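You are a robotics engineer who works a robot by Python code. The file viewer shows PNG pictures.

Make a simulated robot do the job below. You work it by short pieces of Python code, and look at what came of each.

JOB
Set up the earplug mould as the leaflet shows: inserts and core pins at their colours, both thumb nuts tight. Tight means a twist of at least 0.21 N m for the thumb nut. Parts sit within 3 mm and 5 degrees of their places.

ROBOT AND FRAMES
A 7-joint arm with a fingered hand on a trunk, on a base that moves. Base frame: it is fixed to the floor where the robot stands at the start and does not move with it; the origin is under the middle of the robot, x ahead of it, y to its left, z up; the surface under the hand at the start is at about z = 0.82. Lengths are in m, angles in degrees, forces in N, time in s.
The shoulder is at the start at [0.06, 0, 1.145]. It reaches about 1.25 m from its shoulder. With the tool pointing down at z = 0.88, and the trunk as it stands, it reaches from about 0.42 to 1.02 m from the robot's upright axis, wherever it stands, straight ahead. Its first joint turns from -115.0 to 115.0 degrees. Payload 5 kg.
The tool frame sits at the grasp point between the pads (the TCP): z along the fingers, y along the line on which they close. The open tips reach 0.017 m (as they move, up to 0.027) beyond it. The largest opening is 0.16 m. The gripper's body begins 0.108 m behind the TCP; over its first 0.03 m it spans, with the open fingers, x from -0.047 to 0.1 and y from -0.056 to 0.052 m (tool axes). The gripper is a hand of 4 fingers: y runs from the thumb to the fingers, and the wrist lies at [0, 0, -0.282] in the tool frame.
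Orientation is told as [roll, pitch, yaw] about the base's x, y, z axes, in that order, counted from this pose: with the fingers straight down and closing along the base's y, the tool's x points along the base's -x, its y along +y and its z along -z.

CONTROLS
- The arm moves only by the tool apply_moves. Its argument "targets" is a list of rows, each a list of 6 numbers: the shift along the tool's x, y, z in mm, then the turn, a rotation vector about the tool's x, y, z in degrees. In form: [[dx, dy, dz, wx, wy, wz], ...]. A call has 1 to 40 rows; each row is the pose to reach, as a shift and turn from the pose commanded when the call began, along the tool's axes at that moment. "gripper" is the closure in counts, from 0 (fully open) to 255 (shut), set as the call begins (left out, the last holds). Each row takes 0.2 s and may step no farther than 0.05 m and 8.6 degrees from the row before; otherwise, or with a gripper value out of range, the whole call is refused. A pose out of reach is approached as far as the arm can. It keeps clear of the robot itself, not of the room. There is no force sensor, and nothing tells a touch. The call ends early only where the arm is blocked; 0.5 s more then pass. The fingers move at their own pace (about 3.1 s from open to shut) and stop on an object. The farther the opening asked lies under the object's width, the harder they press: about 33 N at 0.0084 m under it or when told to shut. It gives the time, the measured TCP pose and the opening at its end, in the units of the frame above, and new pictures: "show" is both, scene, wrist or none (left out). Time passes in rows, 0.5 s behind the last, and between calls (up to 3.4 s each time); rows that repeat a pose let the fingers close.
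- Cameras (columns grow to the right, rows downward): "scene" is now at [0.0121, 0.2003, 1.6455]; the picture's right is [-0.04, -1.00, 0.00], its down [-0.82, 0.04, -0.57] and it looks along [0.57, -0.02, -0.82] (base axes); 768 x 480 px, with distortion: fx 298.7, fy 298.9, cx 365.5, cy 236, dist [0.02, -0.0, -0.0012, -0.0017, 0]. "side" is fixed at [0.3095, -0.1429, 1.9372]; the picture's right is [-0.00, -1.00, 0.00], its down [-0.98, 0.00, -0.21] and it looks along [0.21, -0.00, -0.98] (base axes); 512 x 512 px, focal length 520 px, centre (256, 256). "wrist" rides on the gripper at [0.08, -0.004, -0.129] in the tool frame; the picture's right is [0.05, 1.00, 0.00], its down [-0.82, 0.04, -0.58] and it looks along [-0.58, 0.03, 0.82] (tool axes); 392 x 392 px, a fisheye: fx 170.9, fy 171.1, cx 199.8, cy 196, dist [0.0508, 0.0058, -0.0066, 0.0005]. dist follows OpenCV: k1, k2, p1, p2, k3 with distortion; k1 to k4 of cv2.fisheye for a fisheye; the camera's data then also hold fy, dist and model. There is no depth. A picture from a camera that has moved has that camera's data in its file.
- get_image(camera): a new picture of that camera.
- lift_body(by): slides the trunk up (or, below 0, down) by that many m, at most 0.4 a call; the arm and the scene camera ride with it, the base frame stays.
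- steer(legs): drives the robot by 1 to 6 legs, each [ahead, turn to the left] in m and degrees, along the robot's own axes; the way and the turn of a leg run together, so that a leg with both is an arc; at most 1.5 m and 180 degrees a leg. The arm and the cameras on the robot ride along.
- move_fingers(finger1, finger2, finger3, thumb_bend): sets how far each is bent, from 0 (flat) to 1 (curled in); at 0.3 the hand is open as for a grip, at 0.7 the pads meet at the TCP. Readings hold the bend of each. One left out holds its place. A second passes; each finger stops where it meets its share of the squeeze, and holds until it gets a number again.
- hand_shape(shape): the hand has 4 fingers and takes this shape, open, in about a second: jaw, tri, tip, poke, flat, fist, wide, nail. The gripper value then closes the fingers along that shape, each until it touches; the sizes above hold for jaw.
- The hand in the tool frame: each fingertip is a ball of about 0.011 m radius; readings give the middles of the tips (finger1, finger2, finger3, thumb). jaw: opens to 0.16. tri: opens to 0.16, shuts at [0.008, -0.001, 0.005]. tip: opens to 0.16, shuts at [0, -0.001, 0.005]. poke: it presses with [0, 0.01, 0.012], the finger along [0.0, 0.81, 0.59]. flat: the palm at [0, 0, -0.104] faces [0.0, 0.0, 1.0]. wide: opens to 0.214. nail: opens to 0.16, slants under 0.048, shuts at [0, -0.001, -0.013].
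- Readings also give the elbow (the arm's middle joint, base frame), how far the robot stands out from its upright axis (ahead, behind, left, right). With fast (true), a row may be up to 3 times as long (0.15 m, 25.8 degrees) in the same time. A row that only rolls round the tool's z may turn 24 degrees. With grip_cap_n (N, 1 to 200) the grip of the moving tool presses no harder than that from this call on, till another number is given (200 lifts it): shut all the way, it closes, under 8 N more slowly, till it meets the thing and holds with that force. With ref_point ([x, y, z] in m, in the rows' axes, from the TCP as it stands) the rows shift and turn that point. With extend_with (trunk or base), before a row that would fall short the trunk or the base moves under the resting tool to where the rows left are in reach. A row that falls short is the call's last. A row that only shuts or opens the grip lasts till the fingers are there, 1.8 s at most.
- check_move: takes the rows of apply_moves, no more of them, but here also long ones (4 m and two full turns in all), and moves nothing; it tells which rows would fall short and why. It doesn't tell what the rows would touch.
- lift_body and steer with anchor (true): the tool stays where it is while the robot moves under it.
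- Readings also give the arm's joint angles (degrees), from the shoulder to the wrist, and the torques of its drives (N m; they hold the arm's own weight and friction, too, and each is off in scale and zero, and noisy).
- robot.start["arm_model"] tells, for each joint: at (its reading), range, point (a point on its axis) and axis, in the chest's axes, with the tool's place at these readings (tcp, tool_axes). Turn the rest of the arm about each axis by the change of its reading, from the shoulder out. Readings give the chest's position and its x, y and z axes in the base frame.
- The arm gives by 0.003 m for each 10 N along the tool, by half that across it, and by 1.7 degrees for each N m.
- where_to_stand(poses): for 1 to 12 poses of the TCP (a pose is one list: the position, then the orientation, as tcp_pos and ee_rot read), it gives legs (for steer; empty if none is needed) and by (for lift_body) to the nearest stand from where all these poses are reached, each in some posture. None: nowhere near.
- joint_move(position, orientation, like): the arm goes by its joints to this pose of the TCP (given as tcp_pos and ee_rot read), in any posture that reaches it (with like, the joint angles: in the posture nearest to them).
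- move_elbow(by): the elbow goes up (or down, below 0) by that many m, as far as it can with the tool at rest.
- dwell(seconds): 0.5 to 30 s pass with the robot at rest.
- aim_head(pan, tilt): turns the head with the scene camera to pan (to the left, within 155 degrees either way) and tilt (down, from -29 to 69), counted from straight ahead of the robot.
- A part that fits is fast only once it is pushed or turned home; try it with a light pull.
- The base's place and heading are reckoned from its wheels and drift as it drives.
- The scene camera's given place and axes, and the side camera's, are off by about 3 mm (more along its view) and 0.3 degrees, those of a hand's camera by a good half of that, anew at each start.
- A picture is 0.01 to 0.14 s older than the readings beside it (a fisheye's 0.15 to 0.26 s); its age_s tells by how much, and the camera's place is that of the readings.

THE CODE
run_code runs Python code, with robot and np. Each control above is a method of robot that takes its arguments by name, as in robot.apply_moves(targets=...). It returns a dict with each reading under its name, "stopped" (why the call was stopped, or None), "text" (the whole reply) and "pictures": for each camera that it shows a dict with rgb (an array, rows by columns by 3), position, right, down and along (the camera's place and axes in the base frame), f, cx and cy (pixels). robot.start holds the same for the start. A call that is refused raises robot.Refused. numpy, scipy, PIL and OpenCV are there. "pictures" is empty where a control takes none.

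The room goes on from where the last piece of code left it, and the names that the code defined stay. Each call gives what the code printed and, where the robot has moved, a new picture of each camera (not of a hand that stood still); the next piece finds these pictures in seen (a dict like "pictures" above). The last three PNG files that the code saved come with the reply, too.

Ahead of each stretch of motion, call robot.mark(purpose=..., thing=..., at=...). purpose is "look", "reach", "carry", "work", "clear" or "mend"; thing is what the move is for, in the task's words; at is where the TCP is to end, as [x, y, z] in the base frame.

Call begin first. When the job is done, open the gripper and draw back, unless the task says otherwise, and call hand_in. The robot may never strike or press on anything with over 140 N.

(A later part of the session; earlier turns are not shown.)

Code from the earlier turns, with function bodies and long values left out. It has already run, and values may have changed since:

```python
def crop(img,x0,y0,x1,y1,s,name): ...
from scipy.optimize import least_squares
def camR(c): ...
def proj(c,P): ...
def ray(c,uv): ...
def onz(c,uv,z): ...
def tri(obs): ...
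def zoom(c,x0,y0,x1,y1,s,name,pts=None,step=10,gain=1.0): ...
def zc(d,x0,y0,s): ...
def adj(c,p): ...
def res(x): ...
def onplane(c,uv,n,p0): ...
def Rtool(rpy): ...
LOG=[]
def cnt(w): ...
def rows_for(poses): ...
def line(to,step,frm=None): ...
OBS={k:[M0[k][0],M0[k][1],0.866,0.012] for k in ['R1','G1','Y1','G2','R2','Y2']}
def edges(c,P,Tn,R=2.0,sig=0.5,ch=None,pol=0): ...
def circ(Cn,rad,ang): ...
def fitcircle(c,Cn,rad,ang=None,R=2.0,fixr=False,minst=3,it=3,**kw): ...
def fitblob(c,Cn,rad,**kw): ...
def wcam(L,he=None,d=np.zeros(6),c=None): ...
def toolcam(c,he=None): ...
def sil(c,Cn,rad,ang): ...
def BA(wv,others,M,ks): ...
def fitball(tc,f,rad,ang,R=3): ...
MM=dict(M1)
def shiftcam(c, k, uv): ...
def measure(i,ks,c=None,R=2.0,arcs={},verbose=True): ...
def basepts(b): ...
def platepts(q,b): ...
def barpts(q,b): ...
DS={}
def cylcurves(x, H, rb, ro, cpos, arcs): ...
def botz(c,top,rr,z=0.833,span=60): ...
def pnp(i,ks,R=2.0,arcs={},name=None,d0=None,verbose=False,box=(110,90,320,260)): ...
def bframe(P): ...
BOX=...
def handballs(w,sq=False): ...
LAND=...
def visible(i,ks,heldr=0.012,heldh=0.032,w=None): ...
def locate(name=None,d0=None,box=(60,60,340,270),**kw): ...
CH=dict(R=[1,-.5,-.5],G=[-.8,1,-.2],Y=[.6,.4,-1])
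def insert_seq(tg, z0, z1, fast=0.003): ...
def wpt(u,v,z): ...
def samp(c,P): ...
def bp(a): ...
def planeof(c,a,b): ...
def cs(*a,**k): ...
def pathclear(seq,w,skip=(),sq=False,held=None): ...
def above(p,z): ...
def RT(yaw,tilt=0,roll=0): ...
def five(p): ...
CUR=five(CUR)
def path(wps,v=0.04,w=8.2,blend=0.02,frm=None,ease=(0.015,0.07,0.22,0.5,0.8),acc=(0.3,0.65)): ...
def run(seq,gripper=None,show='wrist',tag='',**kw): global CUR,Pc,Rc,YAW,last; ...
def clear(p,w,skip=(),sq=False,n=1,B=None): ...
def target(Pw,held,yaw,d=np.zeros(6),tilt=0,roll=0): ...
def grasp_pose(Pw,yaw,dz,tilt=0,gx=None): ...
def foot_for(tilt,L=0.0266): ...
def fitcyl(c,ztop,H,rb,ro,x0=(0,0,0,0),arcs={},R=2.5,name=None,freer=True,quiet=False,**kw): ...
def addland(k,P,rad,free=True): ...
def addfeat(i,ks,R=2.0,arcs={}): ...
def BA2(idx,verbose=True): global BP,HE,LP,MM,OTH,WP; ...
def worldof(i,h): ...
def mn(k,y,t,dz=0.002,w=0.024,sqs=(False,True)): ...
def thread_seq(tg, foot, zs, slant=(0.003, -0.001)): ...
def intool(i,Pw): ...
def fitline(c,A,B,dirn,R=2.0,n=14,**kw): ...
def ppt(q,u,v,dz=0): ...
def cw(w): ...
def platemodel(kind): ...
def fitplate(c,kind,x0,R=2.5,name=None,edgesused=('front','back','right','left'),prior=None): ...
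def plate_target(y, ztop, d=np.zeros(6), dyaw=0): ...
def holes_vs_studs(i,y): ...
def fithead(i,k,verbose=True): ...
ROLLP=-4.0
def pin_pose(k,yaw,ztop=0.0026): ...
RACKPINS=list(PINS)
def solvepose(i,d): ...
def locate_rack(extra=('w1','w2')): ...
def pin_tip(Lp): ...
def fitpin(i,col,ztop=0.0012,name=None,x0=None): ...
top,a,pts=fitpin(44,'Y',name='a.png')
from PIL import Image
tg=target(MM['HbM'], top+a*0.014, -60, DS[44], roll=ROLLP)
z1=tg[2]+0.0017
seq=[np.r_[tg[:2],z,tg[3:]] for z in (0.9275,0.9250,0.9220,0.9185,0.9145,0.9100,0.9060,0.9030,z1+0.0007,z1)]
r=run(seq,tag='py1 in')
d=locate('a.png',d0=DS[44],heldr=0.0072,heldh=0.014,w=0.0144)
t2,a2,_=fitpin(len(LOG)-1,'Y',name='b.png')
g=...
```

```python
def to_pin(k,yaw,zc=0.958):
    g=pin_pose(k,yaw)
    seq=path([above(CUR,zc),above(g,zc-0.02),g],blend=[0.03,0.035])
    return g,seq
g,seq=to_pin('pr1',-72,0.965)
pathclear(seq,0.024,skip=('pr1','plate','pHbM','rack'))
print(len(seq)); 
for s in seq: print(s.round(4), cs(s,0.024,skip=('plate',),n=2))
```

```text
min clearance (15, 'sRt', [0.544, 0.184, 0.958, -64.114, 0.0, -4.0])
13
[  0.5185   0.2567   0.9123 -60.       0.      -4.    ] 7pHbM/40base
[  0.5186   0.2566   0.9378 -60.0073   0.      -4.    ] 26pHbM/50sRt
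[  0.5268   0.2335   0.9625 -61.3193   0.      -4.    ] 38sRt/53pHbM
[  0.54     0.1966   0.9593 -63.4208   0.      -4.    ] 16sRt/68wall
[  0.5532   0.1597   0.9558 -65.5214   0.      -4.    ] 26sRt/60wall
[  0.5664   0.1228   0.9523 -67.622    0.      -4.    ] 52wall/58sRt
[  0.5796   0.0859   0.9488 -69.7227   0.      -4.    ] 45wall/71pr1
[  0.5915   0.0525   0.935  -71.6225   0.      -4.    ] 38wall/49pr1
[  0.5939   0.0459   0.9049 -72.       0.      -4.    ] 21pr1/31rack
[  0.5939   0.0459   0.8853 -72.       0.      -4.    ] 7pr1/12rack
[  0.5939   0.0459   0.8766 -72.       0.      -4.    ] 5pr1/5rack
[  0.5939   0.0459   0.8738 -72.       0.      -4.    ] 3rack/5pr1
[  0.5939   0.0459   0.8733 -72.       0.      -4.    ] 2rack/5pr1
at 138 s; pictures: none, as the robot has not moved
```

```python
robot.mark(purpose='clear',thing='yellow core pin',at=[round(float(x),4) for x in CUR[:3]])
r=run([CUR.copy()],gripper=cnt(0.024),tag='py1 free')
i=len(LOG)-1
d=locate(d0=DS[45],heldr=0.0072,heldh=0.014)
MM['pHbM']=np.r_[MM['HbM'][:2],0.8976]
uv,e,pts=fithead(i,'pHbM')
zoom(wcam(LOG[i],d=d),170,150,230,210,14,'a.png',pts=np.vstack([pts,proj(wcam(LOG[i],d=d),[MM['pHbM']])]),gain=1.3,step=10)
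```

```text
46 py1 free rows 1 t 139.1 cmd [  0.5185   0.2567   0.9005 -60.       0.      -4.    ] err mm [ 1.8 -1.   1.2] [-0.1 -0.  -0.2] w 0.0266 [0.26, 0.65, 0.24, 0.63] 
pose 46 [ 0.39 -0.09  0.66  0.25 -0.27  0.09] n 7 of 7 rms px 0.1 []
46 pHbM [0.  0.8] h 37.2 d 14.2 0.1
at 139 s; pictures: scene, wrist, side, a.png
```

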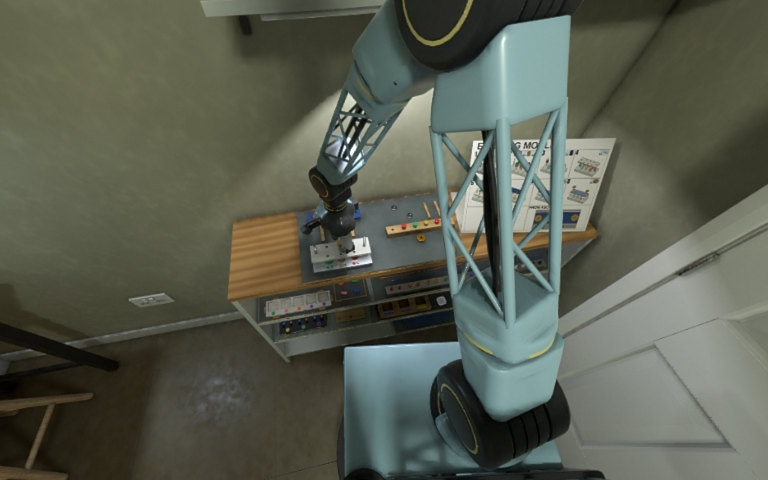

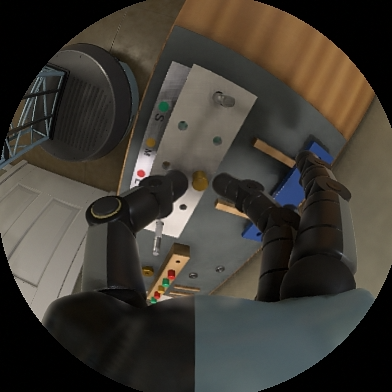

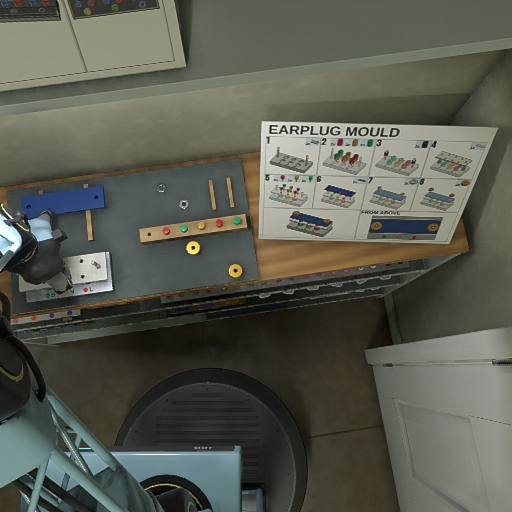

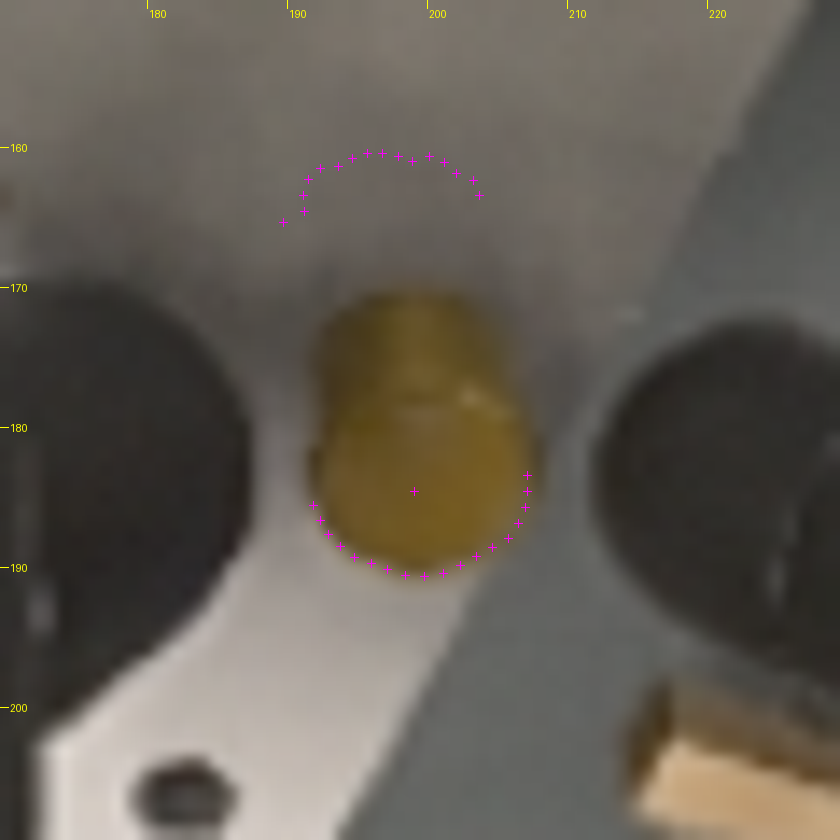

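```python
def fitplaced(i,k,col=None,name=None):
    c=wcam(LOG[i],d=DS[i]); top=MM[k].copy(); a0=np.degrees(np.arctan2(*(c['position']-top)[[1,0]]))
    x=np.array([top[0]*1e3,top[1]*1e3,top[2]*1e3])
    def cur(x):
        A=circ([x[0]/1e3,x[1]/1e3,x[2]/1e3],.0072,a0+180+np.arange(-85,86,10.)); Bq=circ([x[0]/1e3,x[1]/1e3,x[2]/1e3-0.014],.0072,a0+np.arange(-75,76,10.)); return np.vstack([A[0],Bq[0]]),np.vstack([A[1],Bq[1]])
    for it in range(4):
        P,Tn=cur(x); uv,n,st=edges(c,P,Tn,R=1.8 if it==0 else 1.1,**({'ch':CH[col]} if col else {})); wt=np.minimum(st/np.median(st),1)
        s=least_squares(lambda y:np.r_[wt*((proj(c,cur(y)[0])-uv)*n).sum(1),(y[2]-top[2]*1e3)*1.0],x,loss='soft_l1',f_scale=.2); x=s.x
    print(i,k,'offset mm',(x-top*1e3).round(1),'res',round(np.median(abs(s.fun)),2)); return uv
fitplaced(46,'pHbM','Y')
g,seq=to_pin('pr1',-72,0.965)
robot.mark(purpose='reach',thing='red core pin',at=[round(float(x),4) for x in g[:3]])
r=run(seq,tag='at pr1')
d=locate_rack(); i=len(LOG)-1
print(intool(i,MM['pr1']))
uv,e,pts=fithead(i,'pr1')
zoom(wcam(LOG[i],d=d),160,140,240,220,12,'a.png',pts=np.vstack([pts]),gain=1.3,step=10)
```

```text
46 pHbM offset mm [ 1.4 -0.5 -2.7] res 0.12
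47 at pr1 rows 13 t 142.2 cmd [  0.5939   0.0459   0.8733 -72.       0.      -4.    ] err mm [ 0.8 -0.5  0.6] [-0.2 -0.1 -0.2] w 0.0231 [0.02, 0.64, 0.01, 0.64] 
pose 47 [-0.18  0.42 -1.32 -0.06 -0.12 -0.15] n 5 rms px 0.13
[-0.0012 -0.      0.0013]
47 pr1 [ 0.2 -0.2] h 14.0 d 14.3 0.1
at 142 s; pictures: scene, wrist, side, a.png
```

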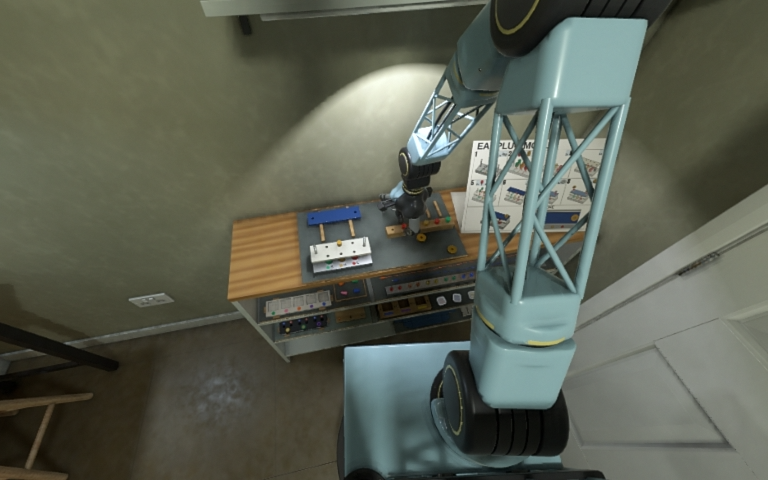

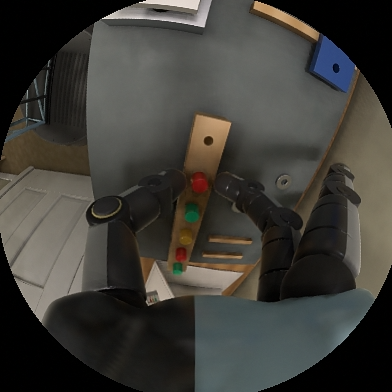

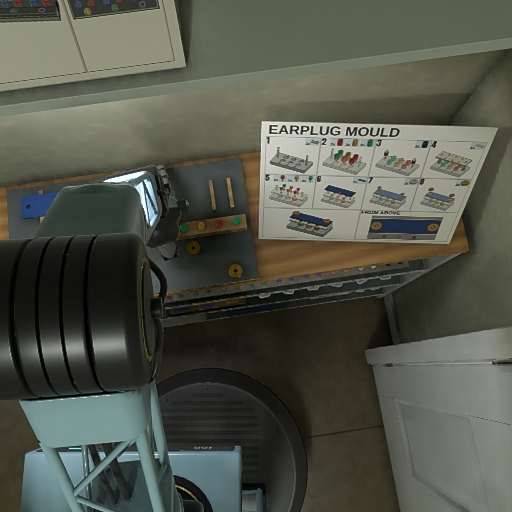

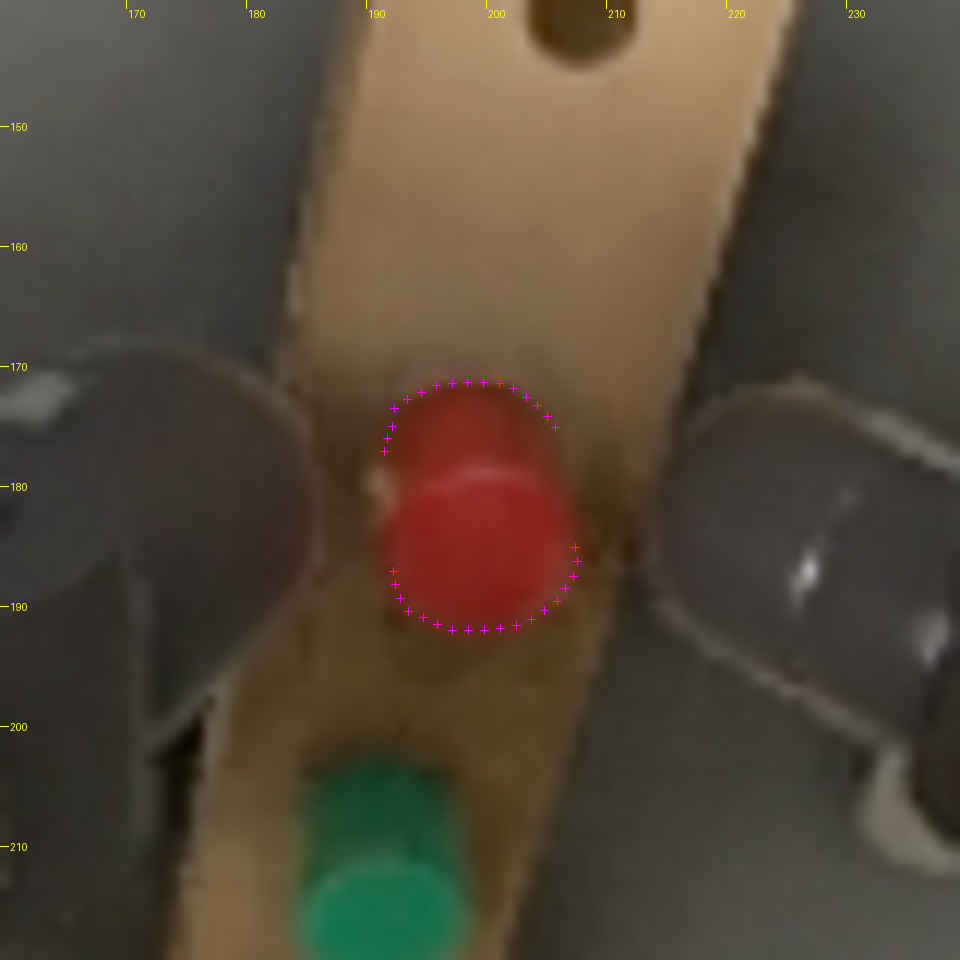

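```python
def carry_pin(k,h,yaw,zc=0.975,zh=0.9289,shift=None,check_only=False):
    g=CUR.copy()
    if shift is not None: g[:3]+=shift
    hold=np.array([-0.0009,-0.0001,0.0012])+RT(0,0,ROLLP).T@np.array([0,0,-0.014])
    tg=target(MM[h],hold,yaw,np.array([0.0004,-0.0006,0,0,0,0]),roll=ROLLP)
    lift=[g+np.r_[0,0,dz,0,0,0] for dz in(0.003,0.010,0.020)]
    seq=[g]*4+lift+path([above(g,zc),above(tg,zc),above(tg,zh)],blend=[0.03,0.03],frm=lift[-1],acc=(0.45,0.75))
    m=pathclear(seq[7:],0.0144,skip=(k,),sq=True,held=(0.003,0.036))
    return tg,seq
RACKPINS.remove('pr1'); OBS.pop('pr1')
tg,seq=carry_pin('pr1','HbL',-75)
for s in seq: print(s.round(4))
```

```text
min clearance (11, 'rack', [0.594, 0.046, 0.885, -72.0, 0.0, -4.0])
[  0.5939   0.0459   0.8733 -72.       0.      -4.    ]
[  0.5939   0.0459   0.8733 -72.       0.      -4.    ]
[  0.5939   0.0459   0.8733 -72.       0.      -4.    ]
[  0.5939   0.0459   0.8733 -72.       0.      -4.    ]
[  0.5939   0.0459   0.8763 -72.       0.      -4.    ]
[  0.5939   0.0459   0.8833 -72.       0.      -4.    ]
[  0.5939   0.0459   0.8933 -72.       0.      -4.    ]
[  0.5939   0.0459   0.91   -72.       0.      -4.    ]
[  0.5939   0.0459   0.938  -72.       0.      -4.    ]
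[  0.5893   0.0572   0.9711 -72.1994   0.      -4.    ]
[  0.5755   0.0912   0.975  -72.7959   0.      -4.    ]
[  0.5615   0.1258   0.975  -73.4024   0.      -4.    ]
[  0.5476   0.1604   0.975  -74.009    0.      -4.    ]
[  0.5336   0.1949   0.9747 -74.6153   0.      -4.    ]
[  0.525    0.2161   0.9589 -74.9863   0.      -4.    ]
[  0.5247   0.2169   0.9403 -75.       0.      -4.    ]
[  0.5247   0.2169   0.9321 -75.       0.      -4.    ]
[  0.5247   0.2169   0.9295 -75.       0.      -4.    ]
[  0.5247   0.2169   0.9289 -75.       0.      -4.    ]
at 142 s; pictures: none, as the robot has not moved
```

```python
robot.mark(purpose='carry',thing='red core pin',at=[round(float(x),4) for x in tg[:3]])
r=run(seq,gripper=cnt(0.006),grip_cap_n=10,tag='pre HbL')
def hover_check(h,col,yaw,d0=None):
    i=len(LOG)-1
    d=locate('a.png',d0=d0,heldr=0.0072,heldh=0.036,w=0.0144)
    top,a,_=fitpin(i,col,name='b.png')
    tg=target(MM[h],top+a*0.014,yaw,d,roll=ROLLP); tt=target(MM[h],top+a*0.035,yaw,d,roll=ROLLP)
    print('corr mm',((tg-CUR)[:3]*1e3).round(1),'by tip',((tt-CUR)[:2]*1e3).round(1))
    return tg,top,a
tg,top,a=hover_check('HbL','R',-75)
```

```text
48 pre HbL rows 19 t 146.9 cmd [  0.5247   0.2169   0.9289 -75.       0.      -4.    ] err mm [ 1.5 -0.4  0.2] [-0.1 -0.1  0.3] w 0.0125 [0.27, 0.68, 0.26, 0.67] 
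pose 48 [ 0.23  0.06 -0.03  0.03  0.07  0.29] n 11 of 11 rms px 0.12 []
head [-0.64 -0.54  1.2 ] dev [-0.03  0.93] res 0.09
corr mm [ -0.2  -1.  -30.1] by tip [-1.6 -1.3]
at 147 s; pictures: scene, wrist, side, a.png, b.png
```

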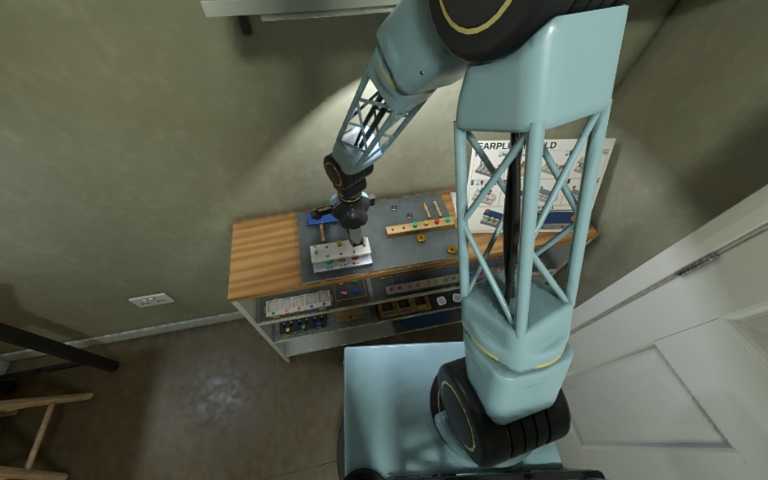

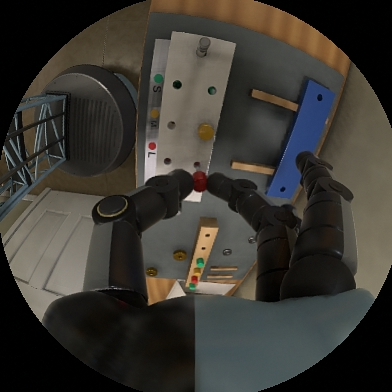

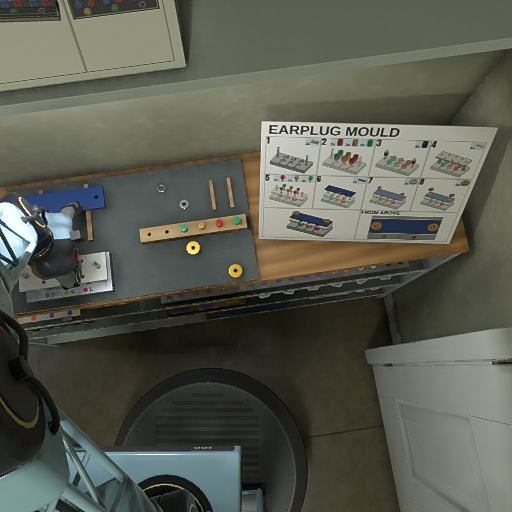

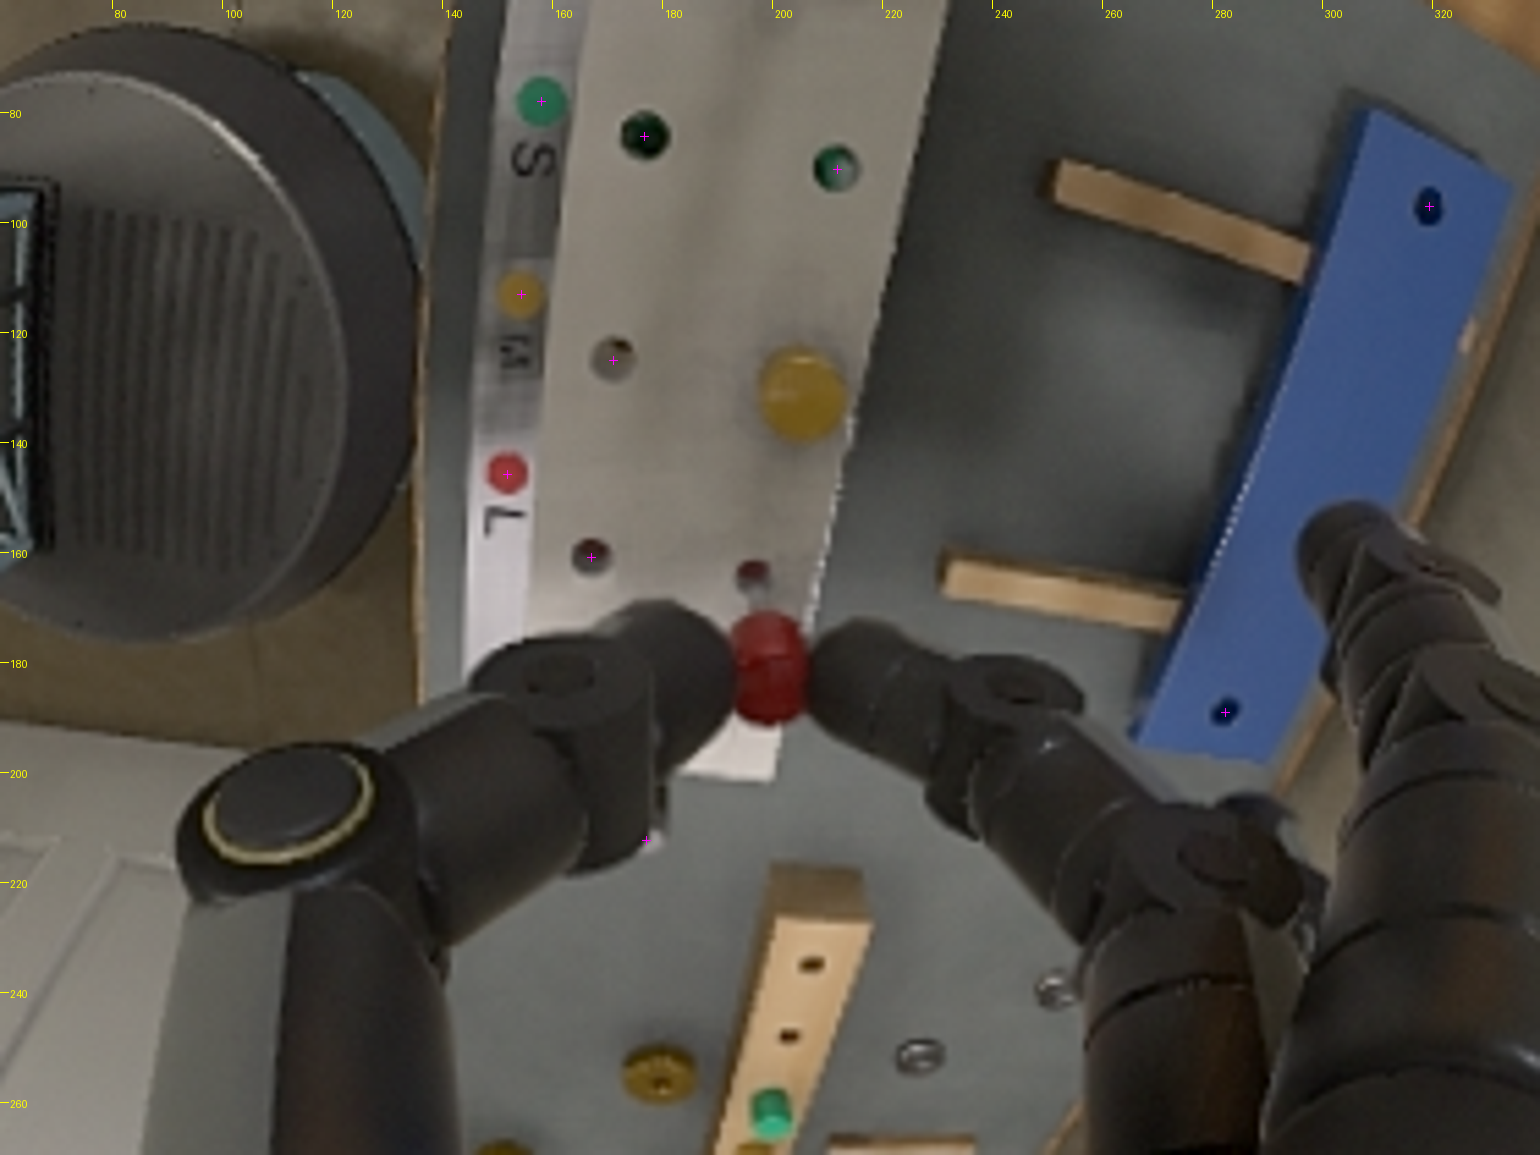

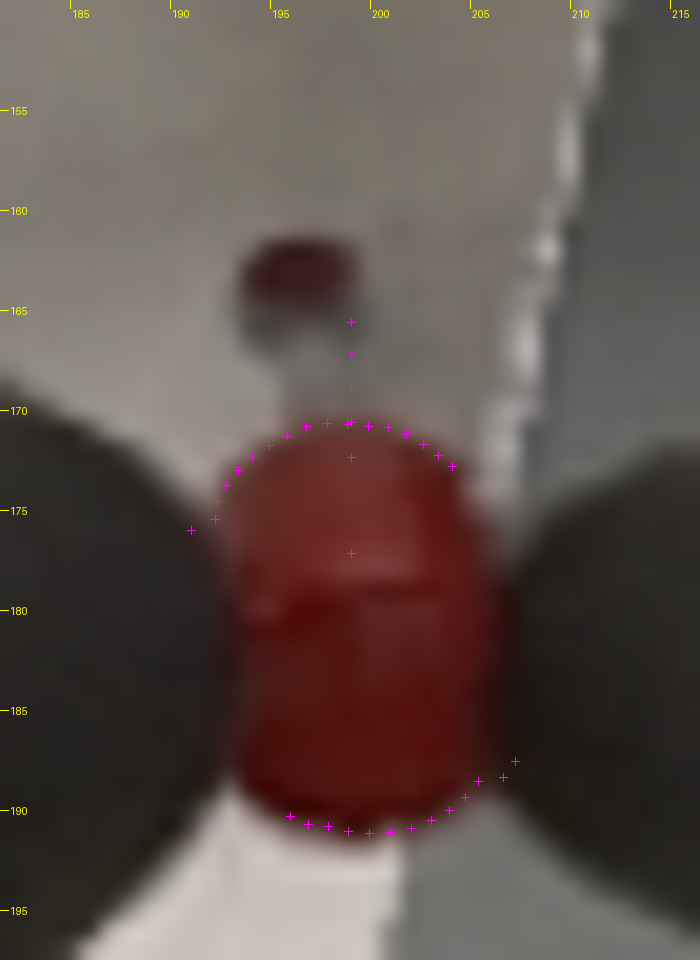

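```python
def pin_target(h,top,a,yaw,i):
    ax=LOG[i]['R'].T@np.array([0,0,-1.]); mid=top+a*0.007
    return target(MM[h],mid+ax*0.007,yaw,DS[i],roll=ROLLP)
def pin_down(tg,tag):
    z1=tg[2]+0.0012
    seq=[np.r_[tg[:2],z,tg[3:]] for z in (0.9275,0.9250,0.9215,0.9170,0.9115,0.9060,0.9022,z1+0.0005,z1)]
    return run(seq,tag=tag)
tg=pin_target('HbL',top,a,-75,48); print(((tg-CUR)[:3]*1e3).round(1))
robot.mark(purpose='carry',thing='red core pin',at=[round(float(x),4) for x in tg[:3]])
r=pin_down(tg,'pr1 in')
i=len(LOG)-1; LAND.discard('HbL')
d=locate('a.png',d0=DS[48],heldr=0.0072,heldh=0.014,w=0.0144)
t2,a2,_=fitpin(i,'R',name='b.png'); print(((worldof(i,t2+a2*0.014)-MM['HbL'])*1e3).round(1))
```

```text
[  0.2  -0.9 -30.1]
49 pr1 in rows 9 t 149.0 cmd [  0.5249   0.2159   0.9    -75.       0.      -4.    ] err mm [ 0.6 -0.3  1.6] [-0.1 -0.   0.3] w 0.0127 [0.27, 0.68, 0.26, 0.67] 
pose 49 [ 0.09 -0.44  0.79  0.04 -0.09  0.38] n 9 of 9 rms px 0.14 []
head [-0.67 -0.    1.2 ] dev [-0.13  0.07] res 0.18
[ 0.1 -0.6  2. ]
at 149 s; pictures: scene, wrist, side, a.png, b.png
```

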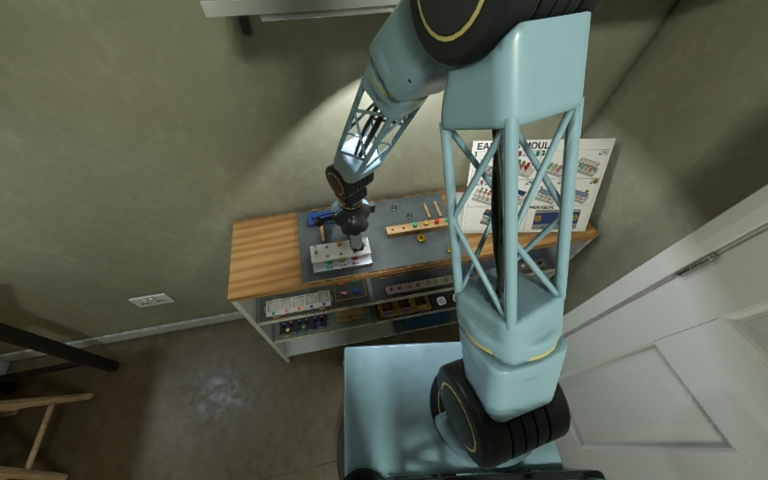

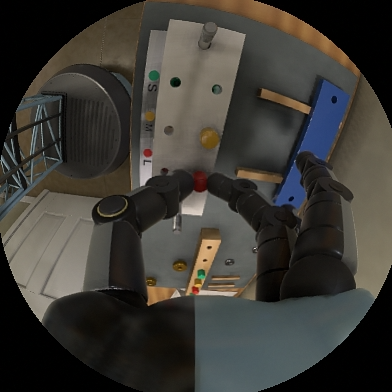

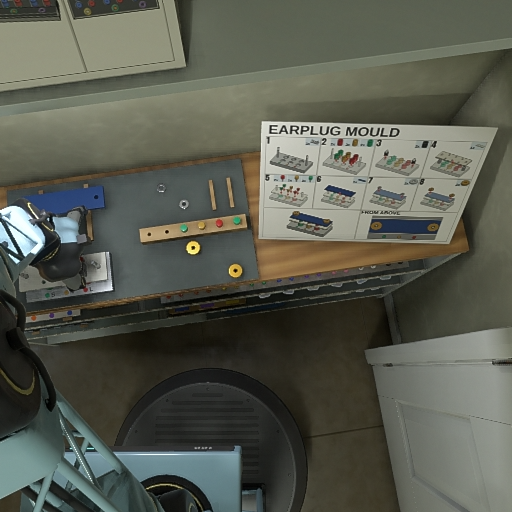

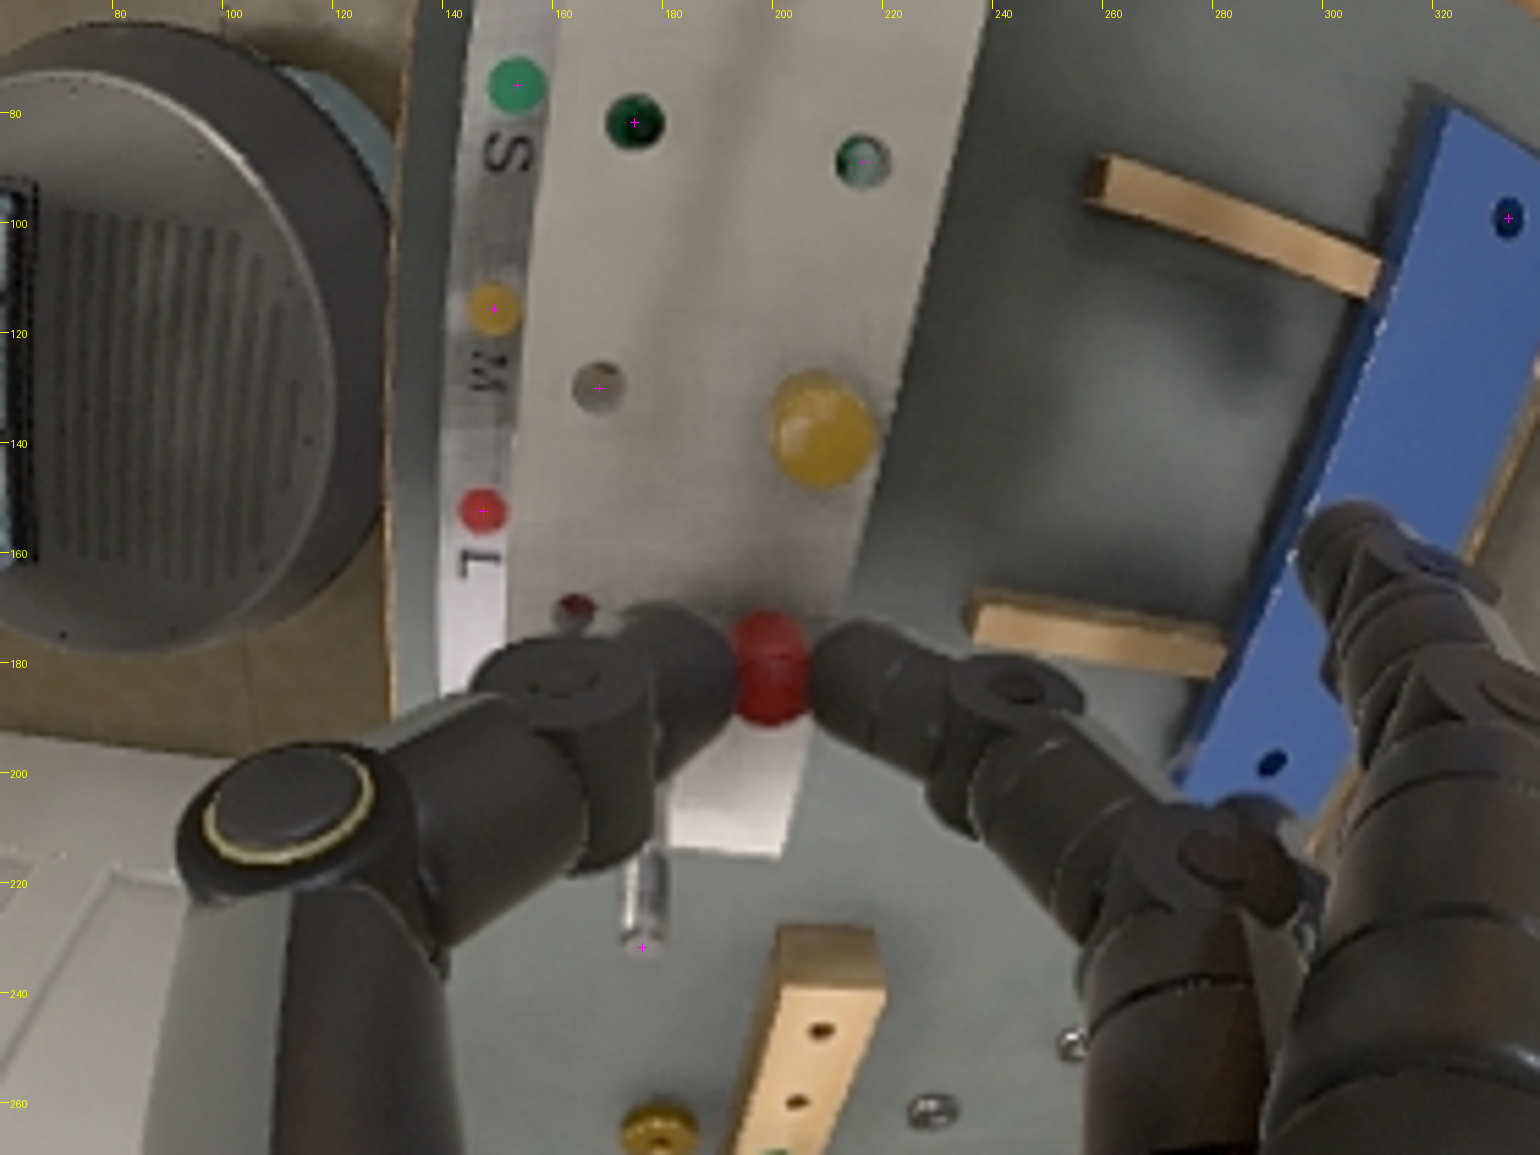

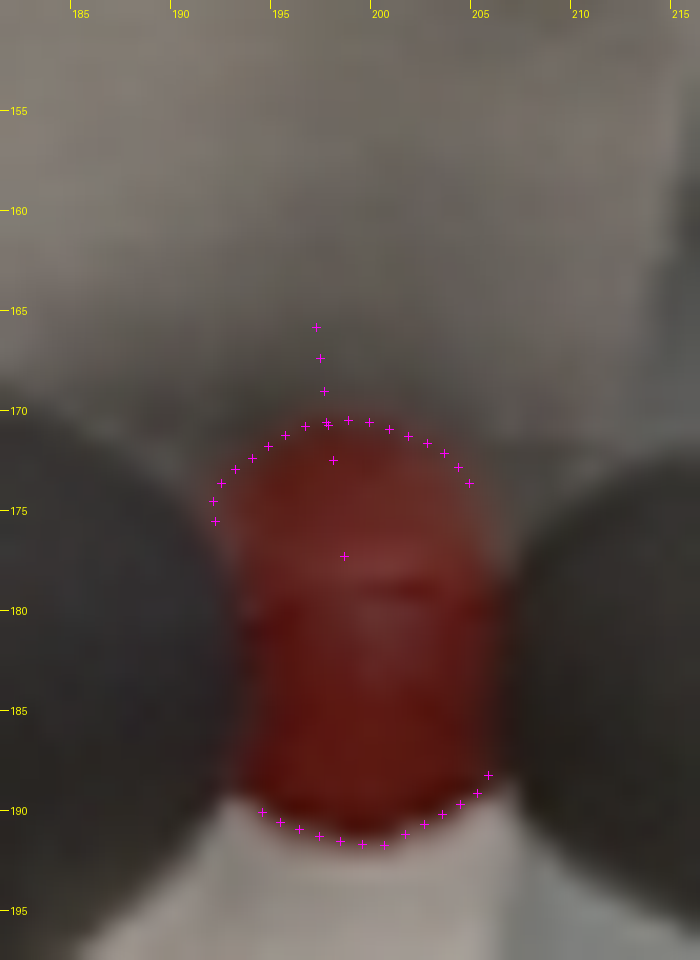

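```python
def release_and_next(h,thing,k,yaw,nextthing,zc=0.965,w=0.024):
    MM['p'+h]=np.r_[MM[h][:2],0.8976]; OBS['p'+h]=[MM[h][0],MM[h][1],0.8976,0.0072]; LAND.discard(h)
    g,seq=to_pin(k,yaw,zc)
    m=pathclear(seq,w,skip=(k,'plate','p'+h,'rack'))
    assert m>=8
    robot.mark(purpose='clear',thing=thing,at=[round(float(x),4) for x in CUR[:3]])
    run([CUR.copy()],gripper=cnt(w),tag='free '+h)
    robot.mark(purpose='reach',thing=nextthing,at=[round(float(x),4) for x in g[:3]])
    run(seq,tag='at '+k)
    d=locate_rack(); i=len(LOG)-1
    print('head in tool',(intool(i,MM[k])*1e3).round(1))
    uv,e,pts=fithead(i,k)
    zoom(wcam(LOG[i],d=d),160,140,240,220,10,'a.png',pts=np.vstack([pts]),gain=1.3,step=10)
for y in(-66,-72,-78,-84): 
    g=pin_pose('pg1',y); print(y,cs(g,0.024,skip=('pg1','rack'),n=3), cs(g,0.0144,skip=('pg1','rack'),sq=True,n=3))
release_and_next('HbL','red core pin','pg1',-76,'green core pin',zc=0.968)
```

```text
-66 11nB/20py2/23mat 12nB/18py2/23mat
-72 11nB/22py2/23mat 12nB/20py2/23mat
-78 11nB/23mat/24py2 12nB/22py2/23mat
-84 11nB/23mat/26py2 13nB/23mat/24py2
min clearance (11, 'nB', [0.6, 0.008, 0.873, -76.0, 0.0, -4.0])
50 free HbL rows 1 t 150.5 cmd [  0.5249   0.2159   0.9    -75.       0.      -4.    ] err mm [ 2.3 -0.1  1.4] [-0.1 -0.   0.3] w 0.0253 [0.27, 0.65, 0.26, 0.63] 
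51 at pg1 rows 13 t 153.3 cmd [  0.5995   0.0083   0.8733 -76.       0.      -4.    ] err mm [ 2.5  1.4 -0.5] [-0.1  0.1 -0.2] w 0.0228 [0.02, 0.64, 0.03, 0.64] 
pose 51 [ 0.53  0.4  -0.1  -0.25 -0.   -0.15] n 5 rms px 0.08
head in tool [-1.  -0.8  2.5]
51 pg1 [-0.  -0.2] h 14.1 d 14.2 0.09
at 153 s; pictures: scene, wrist, side, a.png
```

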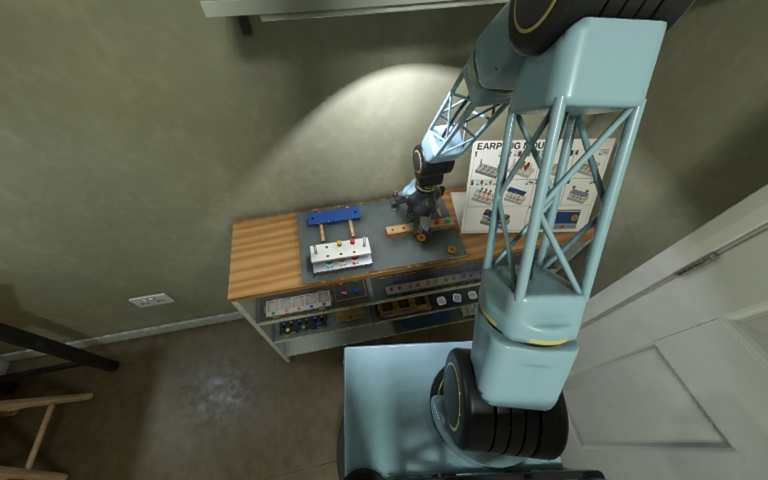

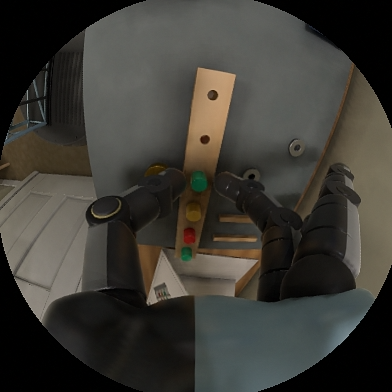

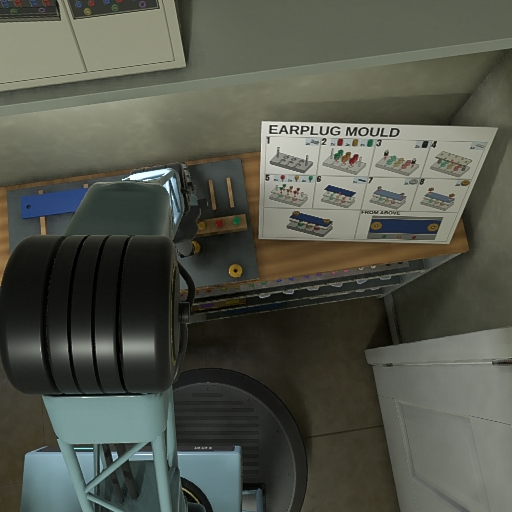

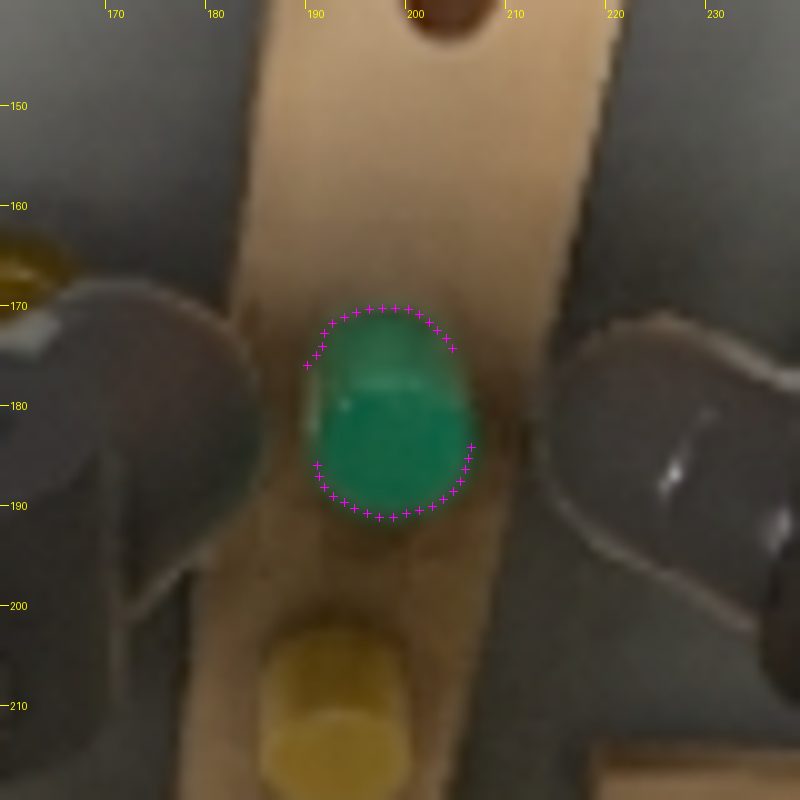

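```python
def grip_shift(k,want=np.array([-0.0009,-0.0002,0.0016])):
    i=len(LOG)-1; e=intool(i,MM[k])-want; s=LOG[i]['R']@e; print('shift mm',(s*1e3).round(1)); return s
s=grip_shift('pg1')
RACKPINS.remove('pg1'); OBS.pop('pg1')
tg,seq=carry_pin('pg1','HfS',-80,shift=s,zc=0.977)
for y in(-74,-80,-86):
    p=np.r_[MM['HfS'][:2],0.9005,y,0,-4]; print(y,cs(p,0.026,skip=('plate',),n=3),cs(p,0.0144,skip=('plate',),sq=True,n=3))
for s_ in seq[6:]: print(s_.round(4), cs(s_,0.0144,sq=True))
```

```text
shift mm [-0.5 -0.2 -0.9]
min clearance (11, 'rack', [0.599, 0.008, 0.885, -76.0, 0.0, -4.0])
-74 16sLt/26pHbM/29base 15sLt/26pHbM/29base
-80 18sLt/23pHbM/29base 17sLt/24pHbM/29base
-86 20pHbM/21sLt/29base 20sLt/21pHbM/29base
[  0.599    0.0081   0.8924 -76.       0.      -4.    ] 18rack
[  0.599    0.0081   0.9098 -76.       0.      -4.    ] 36rack
[  0.599    0.0081   0.9388 -76.       0.      -4.    ] 59py2
[  0.5942   0.0196   0.9732 -76.1626   0.      -4.    ] 66wall
[  0.5795   0.0548   0.977  -76.6592   0.      -4.    ] 76wall
[  0.5646   0.0905   0.977  -77.1636   0.      -4.    ] 86wall
[  0.5497   0.1262   0.977  -77.668    0.      -4.    ] 59sRt
[  0.5348   0.162    0.977  -78.1723   0.      -4.    ] 36sRt
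[  0.5199   0.1977   0.977  -78.6767   0.      -4.    ] 36sRt
[  0.5049   0.2334   0.977  -79.181    0.      -4.    ] 58sRt
[  0.49     0.2691   0.9767 -79.6853   0.      -4.    ] 58sLt
[  0.481    0.2907   0.96   -79.9894   0.      -4.    ] 30sLt
[  0.4807   0.2914   0.9407 -80.       0.      -4.    ] 18sLt
[  0.4807   0.2914   0.9322 -80.       0.      -4.    ] 16sLt
[  0.4807   0.2914   0.9295 -80.       0.      -4.    ] 16sLt
[  0.4807   0.2914   0.9289 -80.       0.      -4.    ] 16sLt
at 153 s; pictures: none, as the robot has not moved
```

```python
robot.mark(purpose='carry',thing='green core pin',at=[round(float(x),4) for x in tg[:3]])
r=run(seq,gripper=cnt(0.006),grip_cap_n=10,tag='pre HfS')
tg,top,a=hover_check('HfS','G',-80)
i=len(LOG)-1; tg=pin_target('HfS',top,a,-80,i); print(((tg-CUR)[:3]*1e3).round(1))
```

```text
52 pre HfS rows 22 t 158.0 cmd [  0.4807   0.2914   0.9289 -80.       0.      -4.    ] err mm [ 1.9  0.4 -0.6] [0.  0.  0.2] w 0.0114 [0.27, 0.68, 0.15, 0.67] 
pose 52 [ 0.08  0.47 -0.66  0.04 -0.12  0.16] n 5 of 5 rms px 0.15 []
head [-1.46  0.15  1.2 ] dev [-0.07  0.04] res 0.09
corr mm [ -0.1  -0.5 -30.1] by tip [-0.2 -0.4]
[ -0.1  -0.5 -30.1]
at 158 s; pictures: scene, wrist, side, a.png, b.png
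```

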